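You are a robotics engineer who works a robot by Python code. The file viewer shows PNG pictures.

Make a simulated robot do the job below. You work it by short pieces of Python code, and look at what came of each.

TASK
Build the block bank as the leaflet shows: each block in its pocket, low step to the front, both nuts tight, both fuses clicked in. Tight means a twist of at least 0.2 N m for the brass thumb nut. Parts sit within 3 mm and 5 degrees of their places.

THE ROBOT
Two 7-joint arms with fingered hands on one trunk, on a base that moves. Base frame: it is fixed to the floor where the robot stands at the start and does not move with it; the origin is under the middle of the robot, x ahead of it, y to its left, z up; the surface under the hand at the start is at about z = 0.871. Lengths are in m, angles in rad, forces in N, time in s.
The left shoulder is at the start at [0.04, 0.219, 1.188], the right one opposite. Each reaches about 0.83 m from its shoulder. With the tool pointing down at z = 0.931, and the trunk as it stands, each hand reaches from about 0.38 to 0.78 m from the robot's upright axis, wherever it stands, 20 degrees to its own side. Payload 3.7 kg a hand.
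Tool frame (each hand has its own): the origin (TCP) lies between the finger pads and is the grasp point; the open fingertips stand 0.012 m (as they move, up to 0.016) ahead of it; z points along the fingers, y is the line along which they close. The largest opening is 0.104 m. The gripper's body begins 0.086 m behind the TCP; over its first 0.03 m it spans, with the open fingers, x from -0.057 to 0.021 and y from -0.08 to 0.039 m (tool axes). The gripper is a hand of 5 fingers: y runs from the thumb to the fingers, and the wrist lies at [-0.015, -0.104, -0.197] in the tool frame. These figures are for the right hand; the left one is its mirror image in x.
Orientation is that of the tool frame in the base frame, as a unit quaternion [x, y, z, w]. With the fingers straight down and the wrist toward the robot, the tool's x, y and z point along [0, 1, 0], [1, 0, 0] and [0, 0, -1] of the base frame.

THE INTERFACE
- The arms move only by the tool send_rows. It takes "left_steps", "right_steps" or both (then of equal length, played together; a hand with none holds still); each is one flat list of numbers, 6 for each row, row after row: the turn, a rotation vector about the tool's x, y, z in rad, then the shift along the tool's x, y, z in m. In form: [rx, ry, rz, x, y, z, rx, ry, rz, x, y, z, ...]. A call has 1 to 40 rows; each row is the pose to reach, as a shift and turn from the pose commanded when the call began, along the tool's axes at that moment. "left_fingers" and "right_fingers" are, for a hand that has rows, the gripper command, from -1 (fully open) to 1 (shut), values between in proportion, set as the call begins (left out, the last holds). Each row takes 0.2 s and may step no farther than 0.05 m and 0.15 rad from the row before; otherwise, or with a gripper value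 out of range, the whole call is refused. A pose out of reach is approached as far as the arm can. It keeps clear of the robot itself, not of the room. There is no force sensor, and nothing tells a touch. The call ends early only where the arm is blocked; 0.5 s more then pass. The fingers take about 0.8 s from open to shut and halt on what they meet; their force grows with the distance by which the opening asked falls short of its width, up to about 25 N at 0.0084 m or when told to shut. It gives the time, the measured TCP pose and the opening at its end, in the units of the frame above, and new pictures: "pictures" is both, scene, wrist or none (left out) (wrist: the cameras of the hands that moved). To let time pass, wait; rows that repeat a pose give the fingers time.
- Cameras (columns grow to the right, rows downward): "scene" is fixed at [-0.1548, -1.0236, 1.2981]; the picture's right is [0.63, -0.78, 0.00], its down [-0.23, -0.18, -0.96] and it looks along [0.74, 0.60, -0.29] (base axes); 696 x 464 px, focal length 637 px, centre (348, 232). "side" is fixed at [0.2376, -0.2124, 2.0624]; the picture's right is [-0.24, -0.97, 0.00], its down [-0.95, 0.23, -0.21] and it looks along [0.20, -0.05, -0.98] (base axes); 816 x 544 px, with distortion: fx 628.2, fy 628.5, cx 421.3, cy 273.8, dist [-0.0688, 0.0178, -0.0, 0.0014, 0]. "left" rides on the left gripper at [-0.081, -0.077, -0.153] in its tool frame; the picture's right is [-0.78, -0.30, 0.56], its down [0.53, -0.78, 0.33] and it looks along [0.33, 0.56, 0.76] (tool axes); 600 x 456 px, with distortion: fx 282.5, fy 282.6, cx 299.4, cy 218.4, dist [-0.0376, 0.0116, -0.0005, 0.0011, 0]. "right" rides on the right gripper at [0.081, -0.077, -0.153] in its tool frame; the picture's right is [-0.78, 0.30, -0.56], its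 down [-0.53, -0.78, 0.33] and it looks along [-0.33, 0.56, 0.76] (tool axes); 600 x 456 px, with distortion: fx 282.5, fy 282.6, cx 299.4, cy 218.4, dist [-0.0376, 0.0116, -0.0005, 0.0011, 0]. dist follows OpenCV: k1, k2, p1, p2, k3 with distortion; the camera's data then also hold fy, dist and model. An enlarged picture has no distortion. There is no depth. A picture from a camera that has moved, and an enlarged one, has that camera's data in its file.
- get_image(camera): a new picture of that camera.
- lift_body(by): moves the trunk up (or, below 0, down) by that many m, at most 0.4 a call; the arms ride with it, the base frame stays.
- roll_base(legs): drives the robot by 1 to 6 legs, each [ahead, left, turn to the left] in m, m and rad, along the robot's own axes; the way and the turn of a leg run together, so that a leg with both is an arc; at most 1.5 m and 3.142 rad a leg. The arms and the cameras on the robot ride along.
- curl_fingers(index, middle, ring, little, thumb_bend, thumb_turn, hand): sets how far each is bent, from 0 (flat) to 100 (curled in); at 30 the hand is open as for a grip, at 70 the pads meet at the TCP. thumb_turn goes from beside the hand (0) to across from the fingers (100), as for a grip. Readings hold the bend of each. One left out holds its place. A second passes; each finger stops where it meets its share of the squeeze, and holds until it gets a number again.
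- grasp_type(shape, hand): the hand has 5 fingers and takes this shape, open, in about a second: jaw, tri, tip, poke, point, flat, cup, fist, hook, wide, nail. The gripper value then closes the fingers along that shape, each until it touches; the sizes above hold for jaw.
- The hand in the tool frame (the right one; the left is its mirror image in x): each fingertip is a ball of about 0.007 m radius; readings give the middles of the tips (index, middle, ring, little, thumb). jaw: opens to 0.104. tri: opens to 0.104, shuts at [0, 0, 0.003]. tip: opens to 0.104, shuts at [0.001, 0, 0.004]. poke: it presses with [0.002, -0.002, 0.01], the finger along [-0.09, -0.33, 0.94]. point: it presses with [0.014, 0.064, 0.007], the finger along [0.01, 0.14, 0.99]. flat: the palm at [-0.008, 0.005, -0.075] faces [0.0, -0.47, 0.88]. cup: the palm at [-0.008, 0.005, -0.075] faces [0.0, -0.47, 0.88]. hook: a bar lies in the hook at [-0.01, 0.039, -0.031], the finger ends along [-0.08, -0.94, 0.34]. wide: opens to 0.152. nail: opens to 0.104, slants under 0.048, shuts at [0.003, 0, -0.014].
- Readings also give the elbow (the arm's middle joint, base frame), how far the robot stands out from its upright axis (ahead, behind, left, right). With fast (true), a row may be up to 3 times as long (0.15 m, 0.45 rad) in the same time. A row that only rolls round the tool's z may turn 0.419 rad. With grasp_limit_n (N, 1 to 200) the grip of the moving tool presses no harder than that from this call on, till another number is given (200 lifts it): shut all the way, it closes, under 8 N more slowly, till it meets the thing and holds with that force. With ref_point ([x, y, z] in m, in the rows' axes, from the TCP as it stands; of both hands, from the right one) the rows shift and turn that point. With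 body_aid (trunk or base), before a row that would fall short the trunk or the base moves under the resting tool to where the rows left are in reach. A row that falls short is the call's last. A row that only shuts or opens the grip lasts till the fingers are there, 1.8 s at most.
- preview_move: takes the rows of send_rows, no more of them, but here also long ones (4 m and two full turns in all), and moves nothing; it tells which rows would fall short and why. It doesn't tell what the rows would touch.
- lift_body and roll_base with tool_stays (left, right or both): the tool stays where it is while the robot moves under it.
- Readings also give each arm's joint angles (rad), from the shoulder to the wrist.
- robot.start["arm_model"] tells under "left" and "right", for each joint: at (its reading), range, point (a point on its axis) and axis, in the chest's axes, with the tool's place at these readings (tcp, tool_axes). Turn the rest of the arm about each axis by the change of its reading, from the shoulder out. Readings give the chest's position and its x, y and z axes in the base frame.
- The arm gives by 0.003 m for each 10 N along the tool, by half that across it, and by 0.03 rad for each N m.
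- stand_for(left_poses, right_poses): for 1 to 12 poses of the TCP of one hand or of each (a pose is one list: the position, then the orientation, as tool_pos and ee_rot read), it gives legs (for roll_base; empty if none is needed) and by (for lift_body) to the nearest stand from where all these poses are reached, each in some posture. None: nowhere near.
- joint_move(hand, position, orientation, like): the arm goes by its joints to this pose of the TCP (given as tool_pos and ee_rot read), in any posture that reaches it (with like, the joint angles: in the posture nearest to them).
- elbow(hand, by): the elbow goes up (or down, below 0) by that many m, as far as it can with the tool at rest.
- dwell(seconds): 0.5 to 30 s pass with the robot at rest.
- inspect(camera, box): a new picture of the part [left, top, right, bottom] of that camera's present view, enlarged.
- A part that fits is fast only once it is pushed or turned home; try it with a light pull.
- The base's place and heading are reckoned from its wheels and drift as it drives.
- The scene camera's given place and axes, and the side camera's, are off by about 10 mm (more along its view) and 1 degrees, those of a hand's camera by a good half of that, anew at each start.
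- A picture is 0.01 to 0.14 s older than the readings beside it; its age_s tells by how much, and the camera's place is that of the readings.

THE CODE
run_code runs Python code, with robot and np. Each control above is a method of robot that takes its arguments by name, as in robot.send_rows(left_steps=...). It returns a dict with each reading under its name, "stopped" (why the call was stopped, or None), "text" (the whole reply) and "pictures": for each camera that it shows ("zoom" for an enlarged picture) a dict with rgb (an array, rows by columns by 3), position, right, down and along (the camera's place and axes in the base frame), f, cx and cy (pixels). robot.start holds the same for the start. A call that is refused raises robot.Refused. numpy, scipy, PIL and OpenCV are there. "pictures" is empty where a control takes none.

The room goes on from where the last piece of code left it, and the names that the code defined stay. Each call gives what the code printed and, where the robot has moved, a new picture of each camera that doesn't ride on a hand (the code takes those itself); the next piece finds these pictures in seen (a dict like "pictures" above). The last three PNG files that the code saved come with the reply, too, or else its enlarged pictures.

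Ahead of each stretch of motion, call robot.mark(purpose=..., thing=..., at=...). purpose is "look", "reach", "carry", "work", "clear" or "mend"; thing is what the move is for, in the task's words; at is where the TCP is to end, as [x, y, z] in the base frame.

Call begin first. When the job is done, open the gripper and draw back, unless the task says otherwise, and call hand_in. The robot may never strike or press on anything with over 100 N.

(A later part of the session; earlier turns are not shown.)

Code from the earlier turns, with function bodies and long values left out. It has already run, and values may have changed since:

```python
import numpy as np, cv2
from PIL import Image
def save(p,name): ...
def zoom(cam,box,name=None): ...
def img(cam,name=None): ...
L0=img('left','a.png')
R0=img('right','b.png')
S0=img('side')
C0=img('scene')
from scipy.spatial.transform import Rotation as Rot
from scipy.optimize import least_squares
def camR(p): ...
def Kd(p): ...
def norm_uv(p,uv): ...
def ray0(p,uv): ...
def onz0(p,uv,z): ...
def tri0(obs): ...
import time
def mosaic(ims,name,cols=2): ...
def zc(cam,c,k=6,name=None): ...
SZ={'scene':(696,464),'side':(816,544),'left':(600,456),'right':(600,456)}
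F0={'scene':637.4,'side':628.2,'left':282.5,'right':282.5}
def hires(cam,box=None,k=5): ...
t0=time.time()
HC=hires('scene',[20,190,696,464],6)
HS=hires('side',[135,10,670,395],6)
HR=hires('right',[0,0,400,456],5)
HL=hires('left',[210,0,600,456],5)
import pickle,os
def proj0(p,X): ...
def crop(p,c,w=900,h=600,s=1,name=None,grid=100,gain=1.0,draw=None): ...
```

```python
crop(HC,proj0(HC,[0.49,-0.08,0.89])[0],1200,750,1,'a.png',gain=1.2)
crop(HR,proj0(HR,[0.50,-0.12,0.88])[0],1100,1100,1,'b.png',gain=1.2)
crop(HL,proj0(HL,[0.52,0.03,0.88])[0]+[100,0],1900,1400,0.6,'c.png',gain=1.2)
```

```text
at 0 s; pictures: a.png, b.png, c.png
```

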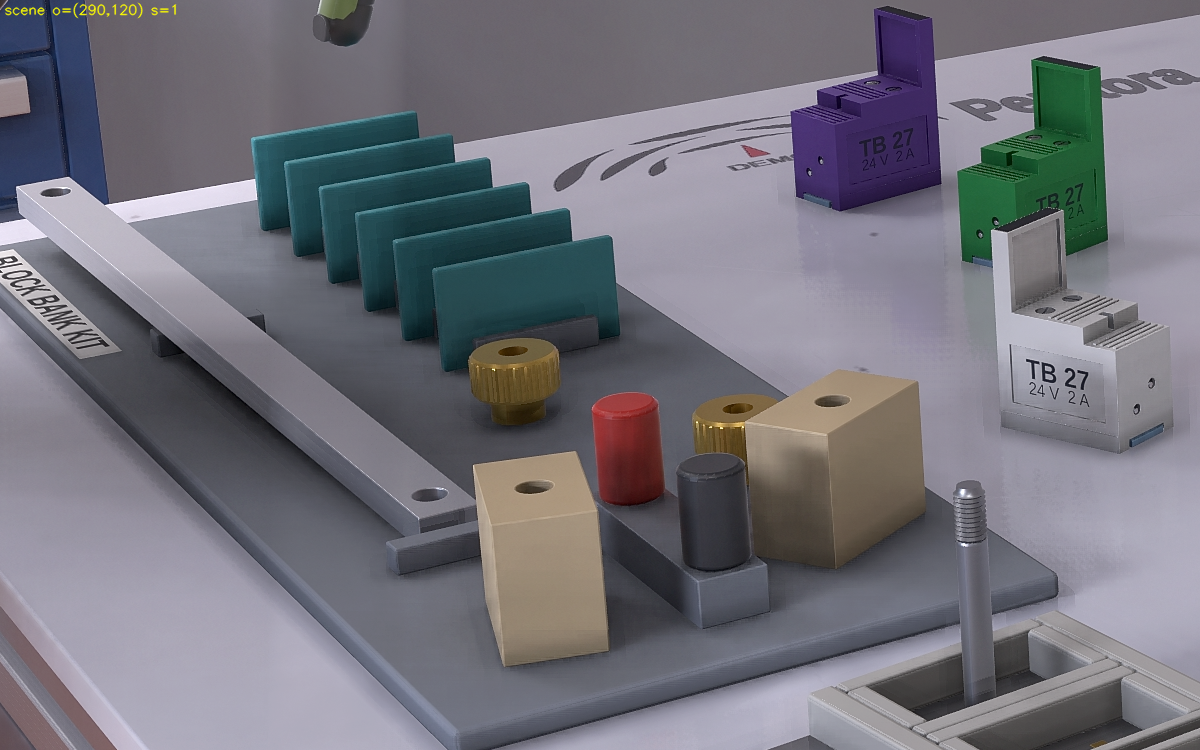

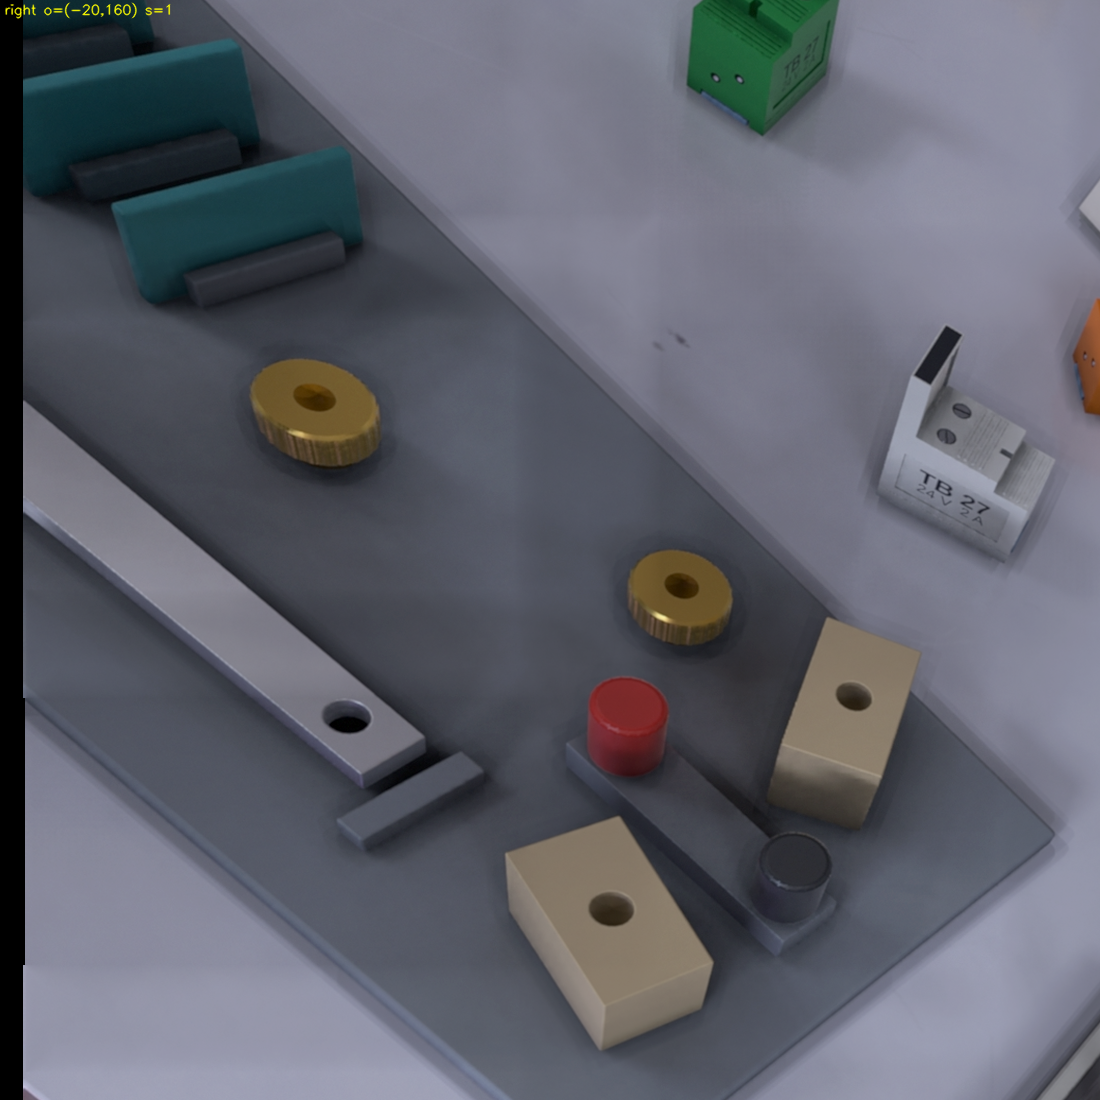

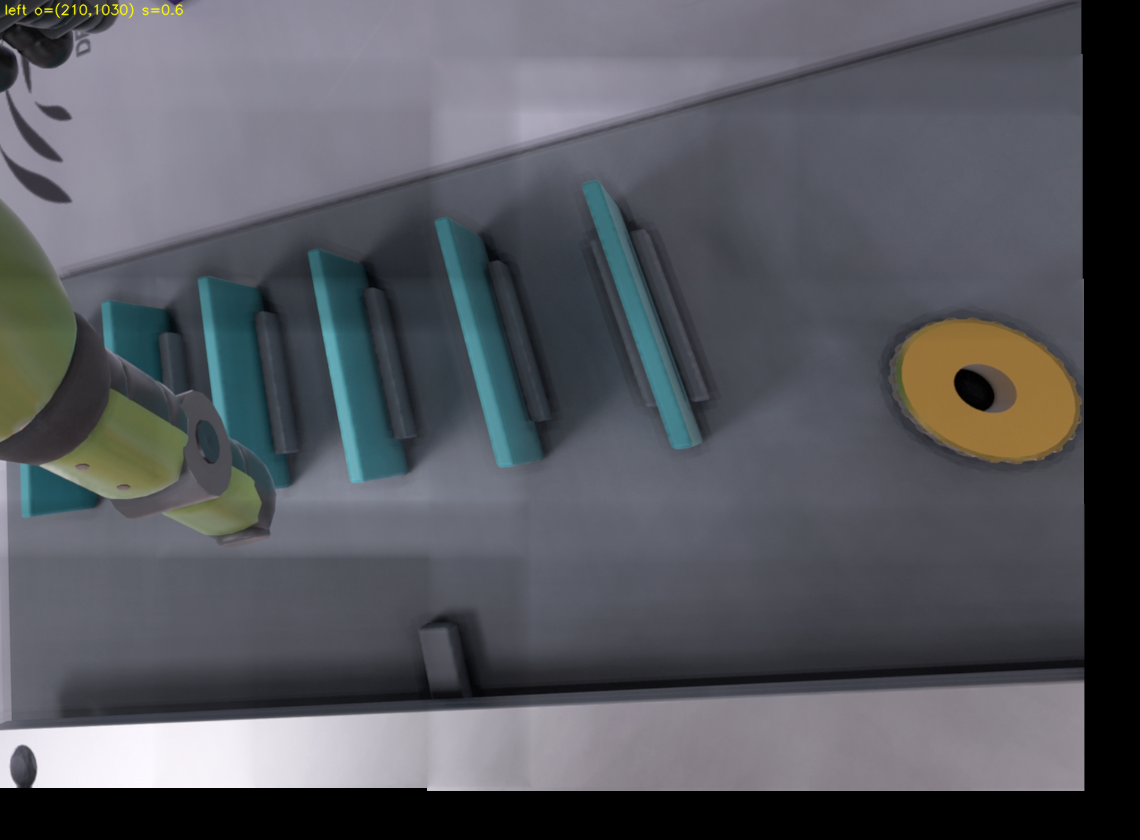

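```python
crop(HS,proj0(HS,[0.75,-0.07,0.89])[0],1150,1050,1,'a.png',gain=1.3)
crop(HL,proj0(HL,[0.76,-0.05,0.89])[0]+[100,100],1400,1150,0.8,'b.png',gain=1.3)
mosaic([crop(HS,proj0(HS,[0.72,-0.69,0.89])[0],700,650,1,gain=1.3),crop(HC,proj0(HC,[0.66,-0.64,0.89])[0]+[200,0],1200,500,1,gain=1.2)],'c.png',1)
```

```text
at 0 s; pictures: a.png, b.png, c.png
```

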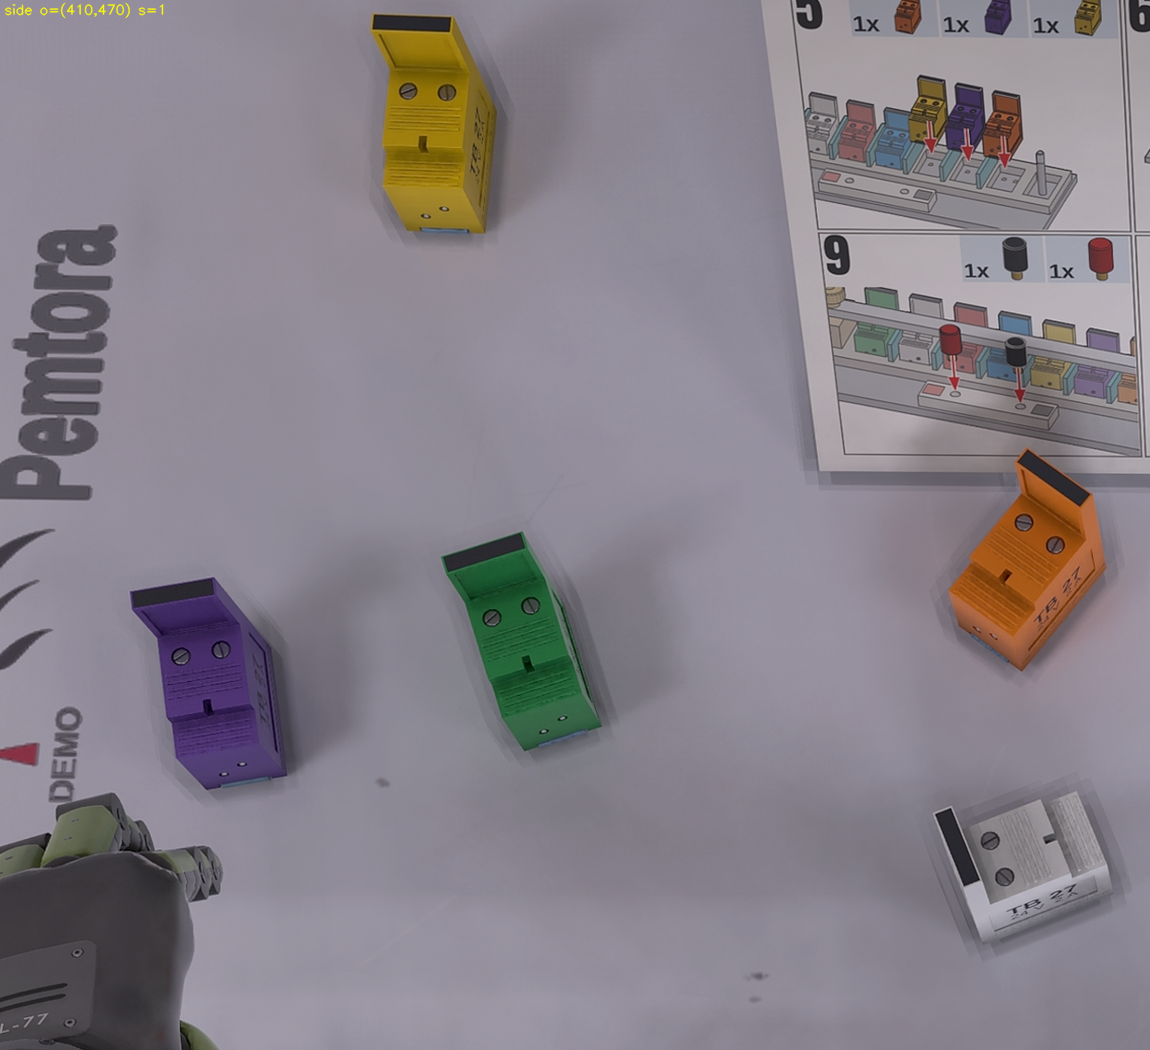

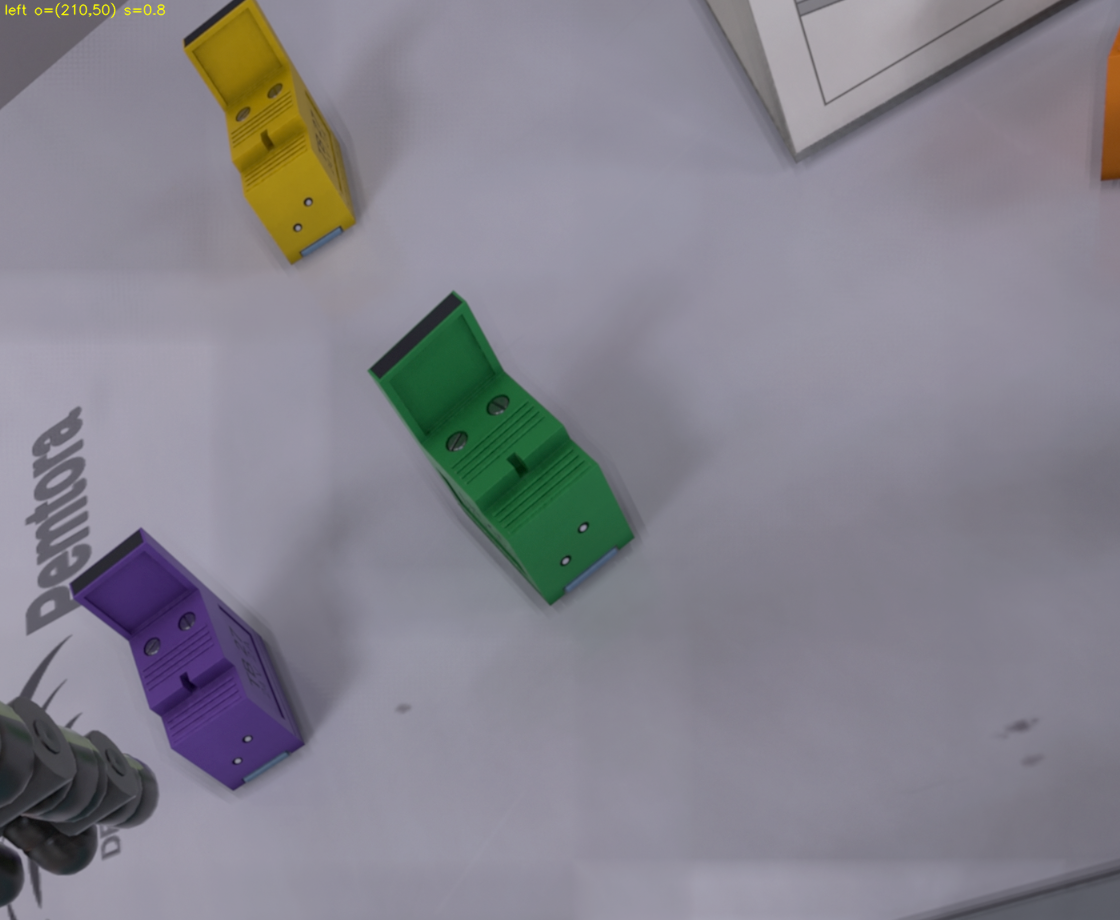

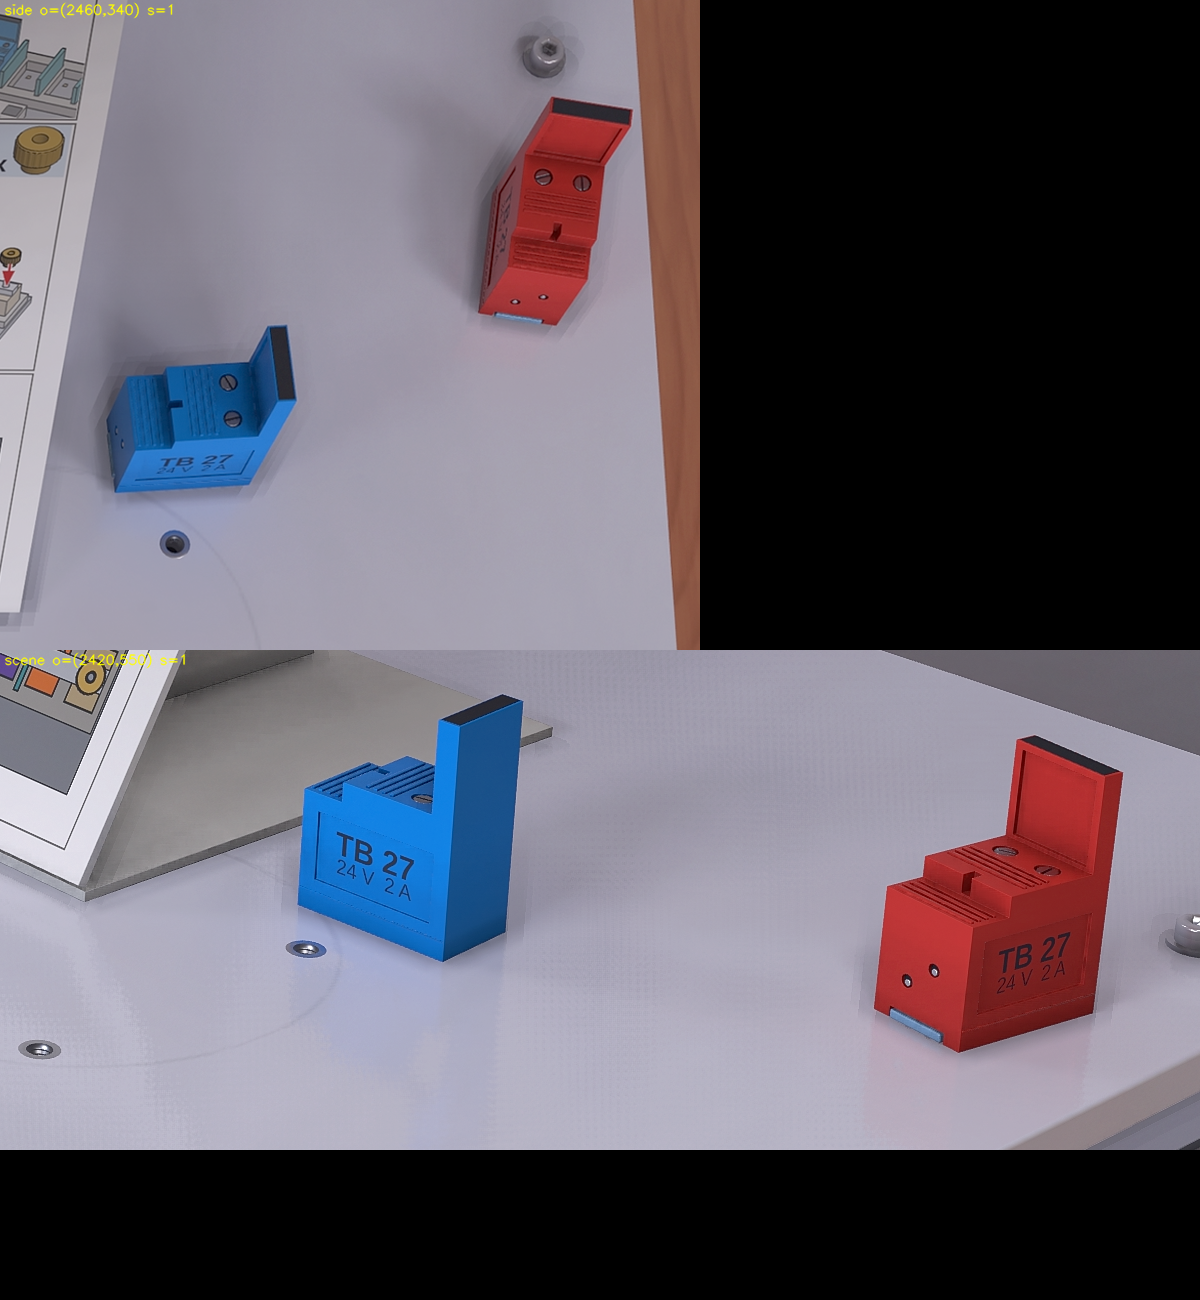

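```python
OBS=[]  # (view key, point name, normalised xy, f)
VIEWS={'C':HC,'S':HS,'R0':HR,'L0':HL}
def add(v,o,s,pts,sig=1.5):
    p=VIEWS[v]
    for n,uv in pts.items():
        u=np.array(o)+np.array(uv)/s
        OBS.append((v,n,np.array([(u[0]-p['cx'])/p['f'],(u[1]-p['cy'])/p['f']]),p['f']*s/sig))
add('C',(920,500),1,dict(studL=(338,107),hF1=(437,557),hF2=(610,660),F1fl=(334,524),F1bl=(391,499),F1br=(435,523),F1fr=(378,548),F2fl=(617,694),F2bl=(679,667),F2br=(728,696),F2fr=(666,724),p2a=(568,417),p3a=(675,474),p4a=(786,534),p5a=(907,598),bFL=(11,417),fbFL=(306,528),fbBL=(413,490),fbBR=(758,690),fbFR=(650,741)))
add('C',(1430,870),1,dict(studR=(796,192),p6a=(525,296),p7a=(660,370),t2=(1029,79),bFR=(557,720),bBR=(1029,438)))
add('R0',(840,1060),1,dict(studL=(307,167),p1a=(348,253),p1b=(377,274),p2a=(441,323),p2b=(470,344),p3a=(531,390),p3b=(559,410),p4a=(617,456),p4b=(644,475),p5a=(700,517),p5b=(725,536),hF1=(474,621),F1bl=(418,549),F1br=(458,574),F1fr=(432,623),F1fl=(391,596),t1=(761,69),t2=(901,218),bFL=(7,398),bFR=(901,985),td1=(733,399),fbBL=(419,528),fbFL=(375,609)))
add('S',(1760,1080),1,dict(studL=(284,635),p1a=(372,626),p1b=(410,622),t1=(604,61),t2=(884,65),bFL=(236,936),td1=(828,429)))
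add('S',(2360,1030),1,dict(studR=(728,574),p5a=(267,623),p5b=(306,618),p6a=(391,610),p6b=(429,605),p7a=(514,596),p7b=(552,592),F2fl=(345,875),F2bl=(339,824),F2br=(391,820),F2fr=(397,871),bFR=(774,861),bBR=(703,472),fbBR=(393,801),fbFR=(405,888)))
add('S',(650,1410),1,dict(nutA=(472,355),nutB=(754,251),spA=(937,229),spB=(971,518),spA1=(865,190),spA2=(939,148),spA3=(1012,269),spA4=(937,311),spB1=(912,458),spB2=(1056,497),spB3=(1035,579),spB4=(888,540),fuseR=(840,381),fuseK=(1029,384),barR=(703,528),td2=(517,36),pl6f=(305,179),pl6n=(295,358),pl5n=(179,358),pl4n=(64,357),pl4f=(76,177)))
add('C',(290,120),1,dict(nutA=(513,351),nutB=(738,408),spA=(832,401),spB=(534,487),spA1=(836,370),spA2=(919,380),spA3=(829,434),spA4=(745,423),spB4=(473,465),spB1=(577,452),spB2=(597,511),spB3=(492,525),fuseR=(625,403),fuseK=(712,465),barR=(429,495),barL=(55,191),puL1=(810,172),puL2=(821,160),grL1=(980,234),grL2=(995,221),td3=(874,234),whS1=(1072,298),whS2=(1044,311),pl6f=(609,236),pl6n=(436,268),pl5f=(567,209),pl5n=(396,240),pl4f=(526,183),pl4n=(358,212),pl3f=(487,158),pl3n=(322,186),pl2f=(450,135),pl2n=(287,162),pl1f=(414,112),pl1n=(254,138)))
add('R0',(-20,160),1,dict(nutA=(315,397),nutB=(681,586),spA=(854,696),spB=(611,908),spA1=(828,619),spA2=(920,653),spA3=(879,781),spA4=(779,745),spB4=(505,854),spB1=(619,818),spB2=(712,961),spB3=(604,1005),fuseR=(628,704),fuseK=(795,860),barR=(346,716),td2=(681,339),grL1=(715,77),grL2=(739,78),whS1=(961,411),whS2=(947,436),pl6f=(344,150),pl6n=(118,207)))
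add('L0',(210,1030),0.6,dict(nutA=(985,388),barL=(23,766),pl6f=(591,184),pl6n=(679,446),pl5f=(442,220),pl5n=(504,465),pl4f=(314,252),pl4n=(355,481),pl3f=(204,279),pl2f=(107,303),pl1n=(26,515)))
add('S',(410,470),1,dict(yeL1=(426,216),yeL2=(444,209),yeS1=(408,91),yeS2=(447,92),grL1=(544,732),grL2=(562,718),grS1=(492,618),grS2=(531,606),puL1=(224,774),puL2=(242,764),puS1=(181,657),puS2=(221,649),td3=(382,782),whS1=(990,841),whS2=(1004,876)))
add('L0',(210,50),0.8,dict(yeL1=(298,228),yeL2=(308,202),yeS1=(243,114),yeS2=(275,91),grL1=(565,561),grL2=(584,527),grS1=(457,441),grS2=(498,405),puL1=(237,761),puL2=(248,739),puS1=(152,647),puS2=(187,622),td3=(403,708),td2=(1021,726)))
add('S',(2460,340),1,dict(reL1=(515,302),reL2=(543,297),reS1=(543,177),reS2=(582,183),t3=(175,544),reBfl=(478,312),reBfr=(556,325),reTbl=(552,97),reTbr=(633,110),blBfr=(115,492),blBbr=(249,485),blTbr=(296,400),blTbl=(288,325)))
add('C',(2420,550-650),1,dict(reL1=(907,982),reL2=(934,971),reS1=(1005,851),reS2=(1047,871),t3=(306,949),reBfl=(874,1008),reBfr=(959,1052),reTbl=(1034,736),reTbr=(1123,772),blBfr=(298,905),blBbr=(443,962),blTbr=(458,725),blTbl=(523,701)))
def cam_corr(p,d):
    R=camR(p);return np.array(p['position'])+R@d[:3],R@Rot.from_rotvec(d[3:]).as_matrix()
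cams=['scene','side','left','right']
from collections import Counter
def ba0():
    cnt=Counter(o[1] for o in OBS);names=[n for n in cnt if cnt[n]>1];ix={n:i for i,n in enumerate(names)}
    ob=[o for o in OBS if o[1] in ix]
    X0=[]
    for n in names:
        X0.append(tri0([(VIEWS[o[0]],o[2]*VIEWS[o[0]]['f']+[VIEWS[o[0]]['cx'],VIEWS[o[0]]['cy']]) for o in ob if o[1]==n])[0])
    tb=[ix[n] for n in ['t1','t2','t3','td1','td2','td3','reBfl','reBfr','blBfr','blBbr']]
    def res(x):
        D=x[:24].reshape(4,6);X=x[25:].reshape(-1,3);cp={v:cam_corr(p,D[cams.index(p['cam'])]) for v,p in VIEWS.items()}
        r=[]
        for v,n,xy,w in ob:
            q=(X[ix[n]]-cp[v][0])@cp[v][1];r+=list((q[:2]/q[2]-xy)*w)
        sg=np.array([[.007,.007,.012,.012,.012,.012]]*2+[[.004,.004,.006,.007,.007,.007]]*2)
        r+=list((D/sg).ravel());r+=list((X[tb,2]-x[24])/0.0003)
        return np.array(r)
    s=least_squares(res,np.r_[np.zeros(24),0.871,np.ravel(X0)],loss='soft_l1',x_scale=0.001)
    r=s.fun[:2*len(ob)].reshape(-1,2)
    print('rms',np.sqrt((r**2).mean()),[(o[0],o[1],np.round(e,1)) for o,e in zip(ob,r) if np.abs(e).max()>1.5])
    return s.x[:24].reshape(4,6),s.x[24],dict(zip(names,s.x[25:].reshape(-1,3)))
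D,zt,PT=ba0();print(D,zt)
for n in PT: print(n,PT[n])
```

```text
rms 0.39134886195044594 [('S', 'bFL', array([0.1, 1.5])), ('S', 'spB3', array([-2. ,  0.3])), ('R0', 'spA3', array([ 1.4, -2.2]))]
[[ 0.0047  0.0018  0.0032  0.0067  0.005   0.0007]
 [-0.0002  0.0047 -0.009   0.0064 -0.0018  0.0002]
 [ 0.0015 -0.0008 -0.0037 -0.0027  0.0015  0.0077]
 [-0.002  -0.0023  0.0002 -0.0025 -0.0041 -0.0031]] 0.8724675175506408
studL [ 0.4267 -0.3419  0.946 ]
hF1 [ 0.3449 -0.4629  0.8982]
F1fl [ 0.3409 -0.4345  0.8983]
F1bl [ 0.3562 -0.4361  0.8987]
F1br [ 0.3549 -0.4517  0.8985]
F1fr [ 0.3393 -0.4503  0.8984]
F2fl [ 0.3281 -0.5334  0.8984]
F2bl [ 0.3436 -0.5359  0.8985]
F2br [ 0.341 -0.552  0.899]
F2fr [ 0.3255 -0.5495  0.8988]
p2a [ 0.4287 -0.4167  0.8846]
p3a [ 0.4239 -0.4567  0.8842]
p4a [ 0.4182 -0.4966  0.8844]
p5a [ 0.4134 -0.5364  0.8841]
bFL [ 0.3474 -0.31    0.8829]
fbFL [ 0.3357 -0.4314  0.8984]
fbBL [ 0.3631 -0.4349  0.8975]
fbBR [ 0.3468 -0.5546  0.8986]
fbFR [ 0.3199 -0.5506  0.8981]
studR [ 0.3851 -0.6604  0.9466]
p6a [ 0.4081 -0.5764  0.8843]
p7a [ 0.4029 -0.616   0.8841]
t2 [ 0.5807 -0.5943  0.8724]
bFR [ 0.3009 -0.6705  0.8833]
bBR [ 0.4278 -0.6878  0.8842]
p1a [ 0.434  -0.3772  0.8845]
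p1b [ 0.4323 -0.3892  0.8853]
p5b [ 0.412  -0.5494  0.8828]
t1 [ 0.6043 -0.5037  0.8725]
td1 [ 0.4645 -0.5408  0.8725]
nutA [ 0.4884 -0.0609  0.9014]
nutB [ 0.4998 -0.1544  0.9013]
spA [ 0.4888 -0.2123  0.9203]
spB [ 0.3978 -0.2018  0.9201]
spA1 [ 0.5062 -0.1932  0.9203]
spA2 [ 0.5141 -0.2187  0.9206]
spA3 [ 0.4707 -0.2321  0.9202]
spA4 [ 0.4631 -0.2061  0.9197]
spB1 [ 0.4204 -0.1887  0.9198]
spB2 [ 0.3982 -0.2284  0.92  ]
spB3 [ 0.375  -0.2157  0.9201]
spB4 [ 0.3971 -0.1756  0.92  ]
fuseR [ 0.4487 -0.1721  0.9219]
fuseK [ 0.4343 -0.2287  0.9216]
barR [ 0.4188 -0.1187  0.8904]
td2 [ 0.5955 -0.0932  0.8725]
pl6f [ 0.5526 -0.0228  0.9143]
pl6n [ 0.4978 -0.0084  0.9145]
pl5n [0.5065 0.0265 0.9144]
pl4n [0.5154 0.0614 0.9148]
pl4f [0.5706 0.0473 0.9141]
barL [0.4839 0.1959 0.9033]
puL1 [0.7015 0.0631 0.8838]
puL2 [0.7008 0.0553 0.89  ]
grL1 [ 0.6908 -0.0421  0.8839]
grL2 [ 0.6913 -0.05    0.8902]
td3 [0.6906 0.015  0.8725]
whS1 [ 0.61   -0.1783  0.911 ]
whS2 [ 0.5974 -0.1801  0.9107]
pl5f [0.5616 0.012  0.9142]
pl3f [0.5793 0.0819 0.9144]
pl2f [0.5885 0.1171 0.914 ]
pl1n [0.5426 0.1663 0.9144]
yeL1 [ 0.882  -0.0383  0.884 ]
yeL2 [ 0.8795 -0.0457  0.8905]
yeS1 [ 0.9132 -0.0448  0.9114]
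yeS2 [ 0.91   -0.0574  0.9111]
grS1 [ 0.7224 -0.0372  0.9111]
grS2 [ 0.7235 -0.0502  0.9109]
puS1 [0.7331 0.0634 0.9114]
puS2 [0.7331 0.0506 0.9104]
reL1 [ 0.7247 -0.7525  0.8836]
reL2 [ 0.7217 -0.7596  0.8898]
reS1 [ 0.7549 -0.7632  0.9109]
reS2 [ 0.7496 -0.7752  0.9108]
t3 [ 0.6712 -0.6182  0.8725]
reBfl [ 0.7288 -0.744   0.8725]
reBfr [ 0.7178 -0.7687  0.8725]
reTbl [ 0.7702 -0.7625  0.9364]
reTbr [ 0.7594 -0.7872  0.9367]
blBfr [ 0.6943 -0.6037  0.8724]
blBbr [ 0.6861 -0.6489  0.8725]
blTbr [ 0.6862 -0.6484  0.937 ]
blTbl [ 0.7123 -0.6537  0.9367]
at 0 s; pictures: none, as the robot has not moved
```

```python
def ba1():
    cnt=Counter(o[1] for o in OBS);names=[n for n in cnt if cnt[n]>1];ix={n:i for i,n in enumerate(names)}
    ob=[o for o in OBS if o[1] in ix]
    X0=[PT[n] for n in names]
    tb=[ix[n] for n in ['t1','t2','t3','td1','td2','td3','reBfl','reBfr','blBfr','blBbr']]
    def res(x):
        D=x[:24].reshape(4,6);X=x[25:].reshape(-1,3);cp={v:cam_corr(p,D[cams.index(p['cam'])]) for v,p in VIEWS.items()}
        r=[]
        for v,n,xy,w in ob:
            q=(X[ix[n]]-cp[v][0])@cp[v][1];r+=list((q[:2]/q[2]-xy)*w)
        sg=np.array([[.007,.007,.012,.012,.012,.012]]*2+[[.004,.004,.006,.007,.007,.007]]*2)
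        r+=list((D/sg).ravel());r+=list((X[tb,2]-x[24])/0.0003)
        r+=[(x[24]-0.871)/0.0005,(np.linalg.norm(X[ix['studL']]-X[ix['studR']])-0.32)/0.0003,(np.linalg.norm(X[ix['p1a']]-X[ix['p7a']])-0.24)/0.0004]
        return np.array(r)
    s=least_squares(res,np.r_[D.ravel(),0.871,np.ravel(X0)],loss='soft_l1',x_scale=0.001)
    return s.x[:24].reshape(4,6),s.x[24],dict(zip(names,s.x[25:].reshape(-1,3)))
D,zt,PT=ba1();print(D,zt)
DC=dict(zip(cams,D))
def pose(p):
    if 'P' in p: return p['P'],p['R']
    return cam_corr(p,DC[p['cam']])
def proj(p,X):
    o,R=pose(p);q=(np.atleast_2d(X)-o)@R;return np.c_[q[:,0]/q[:,2]*p['f']+p['cx'],q[:,1]/q[:,2]*p['f']+p['cy']]
def ray(p,uv):
    o,R=pose(p);d=R@np.array([(uv[0]-p['cx'])/p['f'],(uv[1]-p['cy'])/p['f'],1]);return o,d/np.linalg.norm(d)
def onz(p,uv,z):
    o,d=ray(p,uv);return o+d*(z-o[2])/d[2]
def tri(obs):
    A=np.zeros((3,3));b=np.zeros(3);rs=[ray(p,uv) for p,uv in obs]
    for o,d in rs:
        M=np.eye(3)-np.outer(d,d);A+=M;b+=M@o
    X=np.linalg.solve(A,b)
    return X,[round(float(np.linalg.norm(np.cross(X-o,d)))*1000,2) for o,d in rs]
def Rz(a): return Rot.from_rotvec([0,0,a]).as_matrix()
def T(p,R):
    M=np.eye(4);M[:3,:3]=R;M[:3,3]=p;return M
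def ap(M,X): return np.asarray(X)@M[:3,:3].T+M[:3,3]
inv=np.linalg.inv
d=PT['studL']-PT['studR'];yawB=np.arctan2(d[1],d[0])-np.pi/2
TB=T(np.r_[((PT['studL']+PT['studR'])/2)[:2],0.871],Rz(yawB));print(TB[:3,3],np.degrees(yawB))
for n in ['studL','studR','hF1','hF2','bFL','bFR','bBR','fbFL','fbBL','fbBR','fbFR','p1a','p1b','p2a','p4a','p7a']:
    if n in PT: print(n,ap(inv(TB),PT[n])*1000)
print('hF2',ap(inv(TB),onz(HC,(920+610,500+660),PT['hF1'][2]))*1000)
def ortho(p,M,xr,yr,z,s=6000,gain=1.2,tick=0.01):
    # top view in frame M: x up, y left
    ys=np.arange(yr[1],yr[0],-1/s);xs=np.arange(xr[1],xr[0],-1/s)
    Y,X=np.meshgrid(ys,xs);uv=proj(p,ap(M,np.c_[X.ravel(),Y.ravel(),np.full(X.size,z)])).astype(np.float32)
    im=cv2.remap(p['rgb'],uv[:,0].reshape(X.shape),uv[:,1].reshape(X.shape),cv2.INTER_CUBIC)
    im=np.ascontiguousarray((255*(im/255.)**(1/gain)).astype(np.uint8))
    for y in np.arange(np.ceil(yr[0]/tick)*tick,yr[1],tick):
        c=int(round((yr[1]-y)*s));cv2.line(im,(c,0),(c,8),(255,255,0),1);cv2.putText(im,str(int(round(y*1000))),(c-10,20),0,0.35,(255,255,0),1,cv2.LINE_AA)
    for x in np.arange(np.ceil(xr[0]/tick)*tick,xr[1],tick):
        c=int(round((xr[1]-x)*s));cv2.line(im,(0,c),(8,c),(255,255,0),1);cv2.putText(im,str(int(round(x*1000))),(10,c+4),0,0.35,(255,255,0),1,cv2.LINE_AA)
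    return im
print(tri([(HC,(1430+738,870+546)),(HS,(2360+755,1030+716))]), tri([(HC,(920+180,500+314)),(HS,(1760+223,1080+788))]))
mosaic([ortho(HS,TB,(-0.04,0.04),(-0.19,-0.02),0.025,7000),ortho(HC,TB,(-0.04,0.04),(-0.19,-0.02),0.025,7000)],'a.png',1)
mosaic([ortho(HR,TB,(-0.04,0.04),(0.02,0.19),0.025,7000),ortho(HS,TB,(-0.04,0.04),(0.02,0.19),0.025,7000)],'b.png',1)
```

```text
[[ 0.0039  0.003   0.007   0.0062  0.0048  0.0011]
 [-0.0002  0.0046 -0.004   0.006  -0.0021  0.0002]
 [ 0.0031 -0.0003 -0.0023 -0.0031  0.0018  0.0078]
 [-0.0033 -0.0021  0.0025 -0.0028 -0.0046 -0.0032]] 0.8710475100902212
[ 0.406  -0.5002  0.871 ] -7.430296178846224
studL [ -0.     160.0136  73.5519]
studR [  -0.     -160.0136   74.1768]
hF1 [-65.2893  29.8935  25.8908]
bFL [-82.5223 181.3934  10.6619]
bFR [ -82.0047 -180.9204   11.1023]
bBR [  45.7128 -181.7007   11.9213]
fbFL [-78.4751  59.8421  26.1826]
fbBL [-50.9361  59.9211  25.2315]
fbBR [-51.5713 -60.4764  26.2927]
fbFR [-78.6788 -59.9836  25.8114]
p1a [ 11.8203 126.0947  12.0734]
p1b [ 11.6341 114.0949  12.9656]
p2a [11.5808 86.3644 12.3016]
p4a [11.5121  6.0717 12.0829]
p7a [  11.7722 -113.9168   11.8097]
hF2 [-65.202  -30.0711  25.8908]
(array([ 0.3468, -0.6735,  0.8948]), [0.68, 0.68]) (array([ 0.3935, -0.3166,  0.8939]), [0.36, 0.36])
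at 0 s; pictures: a.png, b.png
```

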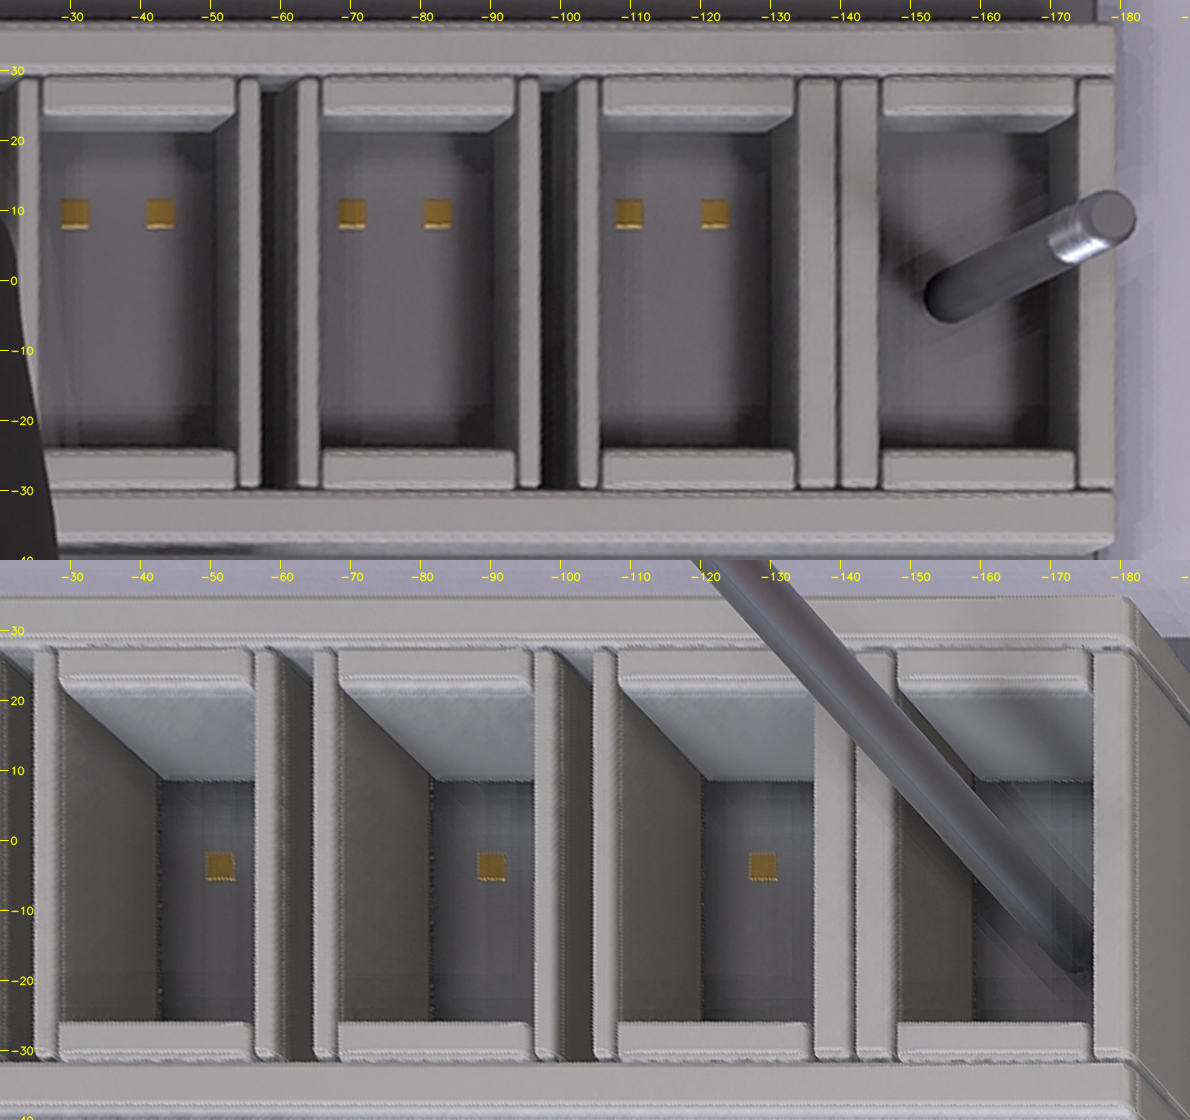

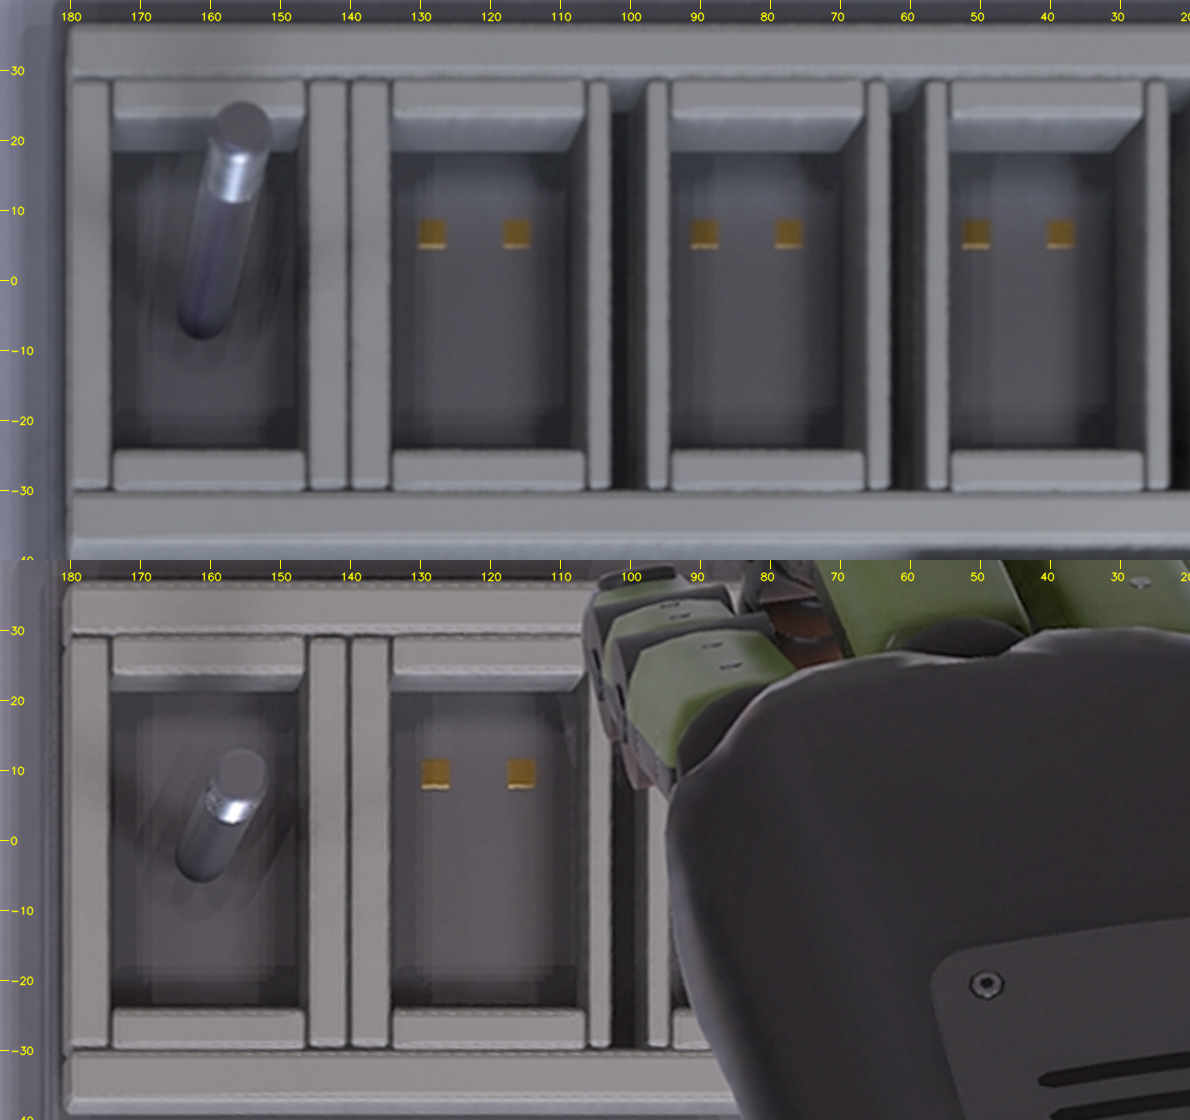

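```python
AM=robot.start['arm_model']
def rv(w):
    return Rot.from_rotvec(w).as_matrix()
def rod(a,t):
    K=np.array([[0,-a[2],a[1]],[a[2],0,-a[0]],[-a[1],a[0],0]]);return np.eye(3)+np.sin(t)*K+(1-np.cos(t))*K@K
KM={}
for h in AM:
    m=AM[h];ax=np.array(m['axis']);ax/=np.linalg.norm(ax,axis=1)[:,None]
    U,_,Vt=np.linalg.svd(np.array(m['tool_axes']).T)
    KM[h]=dict(q0=np.array(m['at']),rg=np.array(m['range']),pt=np.array(m['point']),ax=ax,tcp=np.array(m['tcp']),R=U@Vt)
def fk(h,q):
    m=KM[h];R=np.eye(3);t=np.zeros(3);P=[];A=[]
    for i in range(7):
        P.append(R@m['pt'][i]+t);A.append(R@m['ax'][i])
        Ri=rod(m['ax'][i],q[i]-m['q0'][i]);t=t+R@(m['pt'][i]-Ri@m['pt'][i]);R=R@Ri
    return R@m['tcp']+t,R@m['R'],np.array(P),np.array(A)
def ik(h,Tc,q,it=60,marg=0.05):
    q=np.array(q,float);rg=KM[h]['rg']
    for k in range(it):
        p,R,P,A=fk(h,q);e=np.r_[Tc[:3,3]-p,0.2*Rot.from_matrix(Tc[:3,:3]@R.T).as_rotvec()]
        if np.linalg.norm(e)<2e-4: break
        J=np.r_[np.cross(A,p-P).T,0.2*A.T]
        for rep in range(2):
            dq=J.T@np.linalg.solve(J@J.T+4e-4*np.eye(6),e)
            hit=((q<=rg[:,0]+marg+1e-6)&(dq<0))|((q>=rg[:,1]-marg-1e-6)&(dq>0))
            if not hit.any(): break
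            J=J*(~hit)
        dq*=min(1,0.4/np.abs(dq).max());q=np.clip(q+dq,rg[:,0]+marg,rg[:,1]-marg)
    return q,np.linalg.norm(e)
for h in KM:
    m=KM[h];print(h,np.linalg.norm(np.diff(m['pt'],axis=0),axis=1),(m['pt'][5]-m['tcp'])@m['R'])
    print([round(np.linalg.norm(fk(h,np.r_[m['q0'][:3],e,m['q0'][4:]])[2][5]-m['pt'][1]),3) for e in (0.035,0.2,0.4,0.6,0.8,1.0,1.5,2,2.5)])
def Rdown(yaw,tx=0,ty=0):
    # tool y heading = yaw; then tilt about tool x, y
    y=np.array([np.cos(yaw),np.sin(yaw),0]);z=np.array([0,0,-1.]);return np.c_[np.cross(y,z),y,z]@rv([tx,0,0])@rv([0,ty,0])
thT=np.arctan2(*( (PT['pl6f']-PT['pl6n'])[[1,0]] ));print(np.degrees(thT))
# table edge
e1=onz(HS,proj0(HS,onz0(S0,(200,379.5),0.871))[0],0.871);e2=onz(HS,proj0(HS,onz0(S0,(660,388),0.871))[0],0.871);print(e1,e2,np.degrees(np.arctan2(*(e1-e2)[[1,0]]))-90)
for n in PT:
    if n.startswith('pl'): print(n,PT[n])
for c in ['ye','gr','pu','wh','re']: print(c,(PT[c+'S1']+PT[c+'S2'])/2,np.degrees(np.arctan2(*(PT[c+'S1']-PT[c+'S2'])[[1,0]]))-90)
print(PT['blBfr'],PT['blBbr'],PT['blTbr'],PT['blTbl'],PT['reBfl'],PT['reBfr'],PT['reTbl'],PT['reTbr'])
for z in (0.2,0.3): print([onz0(S0,uv,z) for uv in [(276,510),(366,419),(458,505),(305,445),(425,442)]])
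```

```text
left [0.0686 0.0952 0.2229 0.0959 0.1991 0.055 ] [ 0.015  -0.1044 -0.1973]
[np.float64(0.611), np.float64(0.611), np.float64(0.606), np.float64(0.595), np.float64(0.578), np.float64(0.555), np.float64(0.474), np.float64(0.364), np.float64(0.231)]
right [0.0685 0.0952 0.2229 0.0958 0.199  0.0551] [-0.015  -0.1045 -0.1972]
[np.float64(0.611), np.float64(0.611), np.float64(0.606), np.float64(0.595), np.float64(0.578), np.float64(0.555), np.float64(0.474), np.float64(0.364), np.float64(0.231)]
-14.675071864993107
[0.3896 0.1862 0.871 ] [ 0.1684 -0.6569  0.871 ] -14.700892593536253
pl6f [ 0.5523 -0.0233  0.9129]
pl6n [ 0.4976 -0.009   0.9131]
pl5n [0.5063 0.0259 0.913 ]
pl4n [0.5151 0.0606 0.9133]
pl4f [0.5702 0.0466 0.9127]
pl5f [0.5613 0.0114 0.9127]
pl3f [0.5789 0.081  0.9129]
pl2f [0.588  0.1162 0.9126]
pl1n [0.5422 0.1652 0.913 ]
ye [ 0.9102 -0.0515  0.9096] -14.443199318920833
gr [ 0.7221 -0.0441  0.9094] 5.060364631260327
pu [0.7322 0.0563 0.9093] 0.07269151209032998
wh [ 0.6032 -0.1792  0.9094] -81.55875579730869
re [ 0.7513 -0.7674  0.9093] -23.705158394798318
[ 0.6935 -0.6024  0.871 ] [ 0.6853 -0.6475  0.871 ] [ 0.6854 -0.647   0.9354] [ 0.7114 -0.6523  0.9351] [ 0.7278 -0.7423  0.8711] [ 0.717  -0.7669  0.8711] [ 0.7692 -0.7607  0.9348] [ 0.7584 -0.7853  0.9351]
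[array([0.0577, 0.2569, 0.2   ]), array([ 0.2462, -0.0492,  0.2   ]), array([-0.0487, -0.2494,  0.2   ]), array([0.2153, 0.1388, 0.2   ]), array([ 0.1429, -0.2001,  0.2   ])]
[array([0.0673, 0.2317, 0.3   ]), array([ 0.2458, -0.058 ,  0.3   ]), array([-0.0334, -0.2474,  0.3   ]), array([0.2165, 0.1199, 0.3   ]), array([ 0.148 , -0.2008,  0.3   ])]
at 0 s; pictures: none, as the robot has not moved
```

```python
TT=T([0,0,0.871],Rz(np.radians(-14.7)));iT=inv(TT)
def raw2p(p,uv):
    n=norm_uv(p,uv)[0];q=dict(p);q.pop('dist',None);return n*p['f']+[p['cx'],p['cy']]
S0['cam']='side';C0['cam']='scene';L0['cam']='left';R0['cam']='right'
for n,(s,c) in dict(TL=((316,16.5),(350,122)),TR=((563,20),(511,146.5)),BR=((540,162),(437.5,320)),BL=((331,160),(295,256))).items():
    X,e=tri([(S0,raw2p(S0,s)),(C0,c)]);print(n,ap(iT,X),e)
print('BL',ap(iT,tri([(HS,(410+819,470+470)),(HL,(210+797/.8,50+155/.8))])[0]))
print('BR',ap(iT,tri([(HS,(2460+20,340+612)),(HC,(2420+84,550+236))])[0]))
print('foot',ap(iT,onz(HC,(2420+552,550+86),0.871)),ap(iT,onz(HC,(2420+87,550+251),0.871)))
for n in ['blBfr','blBbr','blTbl','reBfl','reBfr','reTbl','reTbr']: print(n,ap(iT,PT[n]))
for uv in [(1024,522),(1055,545)]: print('or',ap(iT,onz(HS,np.add(uv,(410,470)),0.9093)))
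for uv in [(1028,450),(1091,494)]: print('orT',ap(iT,onz(HS,np.add(uv,(410,470)),0.935)))
crop(C0,(348,232),696,464,1.5,'a.png')
zoom('scene',[0,0,280,260],'b.png')
zoom('left',[0,130,360,430],'c.png')
```

```text
TL [0.9239 0.0476 0.266 ] [1.72, 1.72]
TR [ 0.9274 -0.3709  0.2652] [0.84, 0.84]
BR [ 0.7772 -0.3739  0.0072] [0.55, 0.55]
BL [ 0.7793  0.0504 -0.0026] [1.6, 1.6]
BL [0.7748 0.0486 0.0042]
BR [ 0.778  -0.3728  0.0051]
foot [ 0.9702 -0.3704  0.    ] [ 0.7809 -0.372   0.    ]
blBfr [ 0.8236 -0.4067  0.    ]
blBbr [ 0.8272 -0.4524  0.    ]
blTbl [ 0.8536 -0.4504  0.0641]
reBfl [ 0.8924 -0.5333  0.0001]
reBfr [ 0.8881 -0.5599  0.0001]
reTbl [ 0.9371 -0.5406  0.0638]
reTbr [ 0.9329 -0.5672  0.0641]
or [ 0.7437 -0.0246  0.0383]
or [ 0.7359 -0.035   0.0383]
orT [ 0.7579 -0.0276  0.064 ]
orT [ 0.7432 -0.0483  0.064 ]
at 0 s; pictures: a.png, b.png, c.png
```

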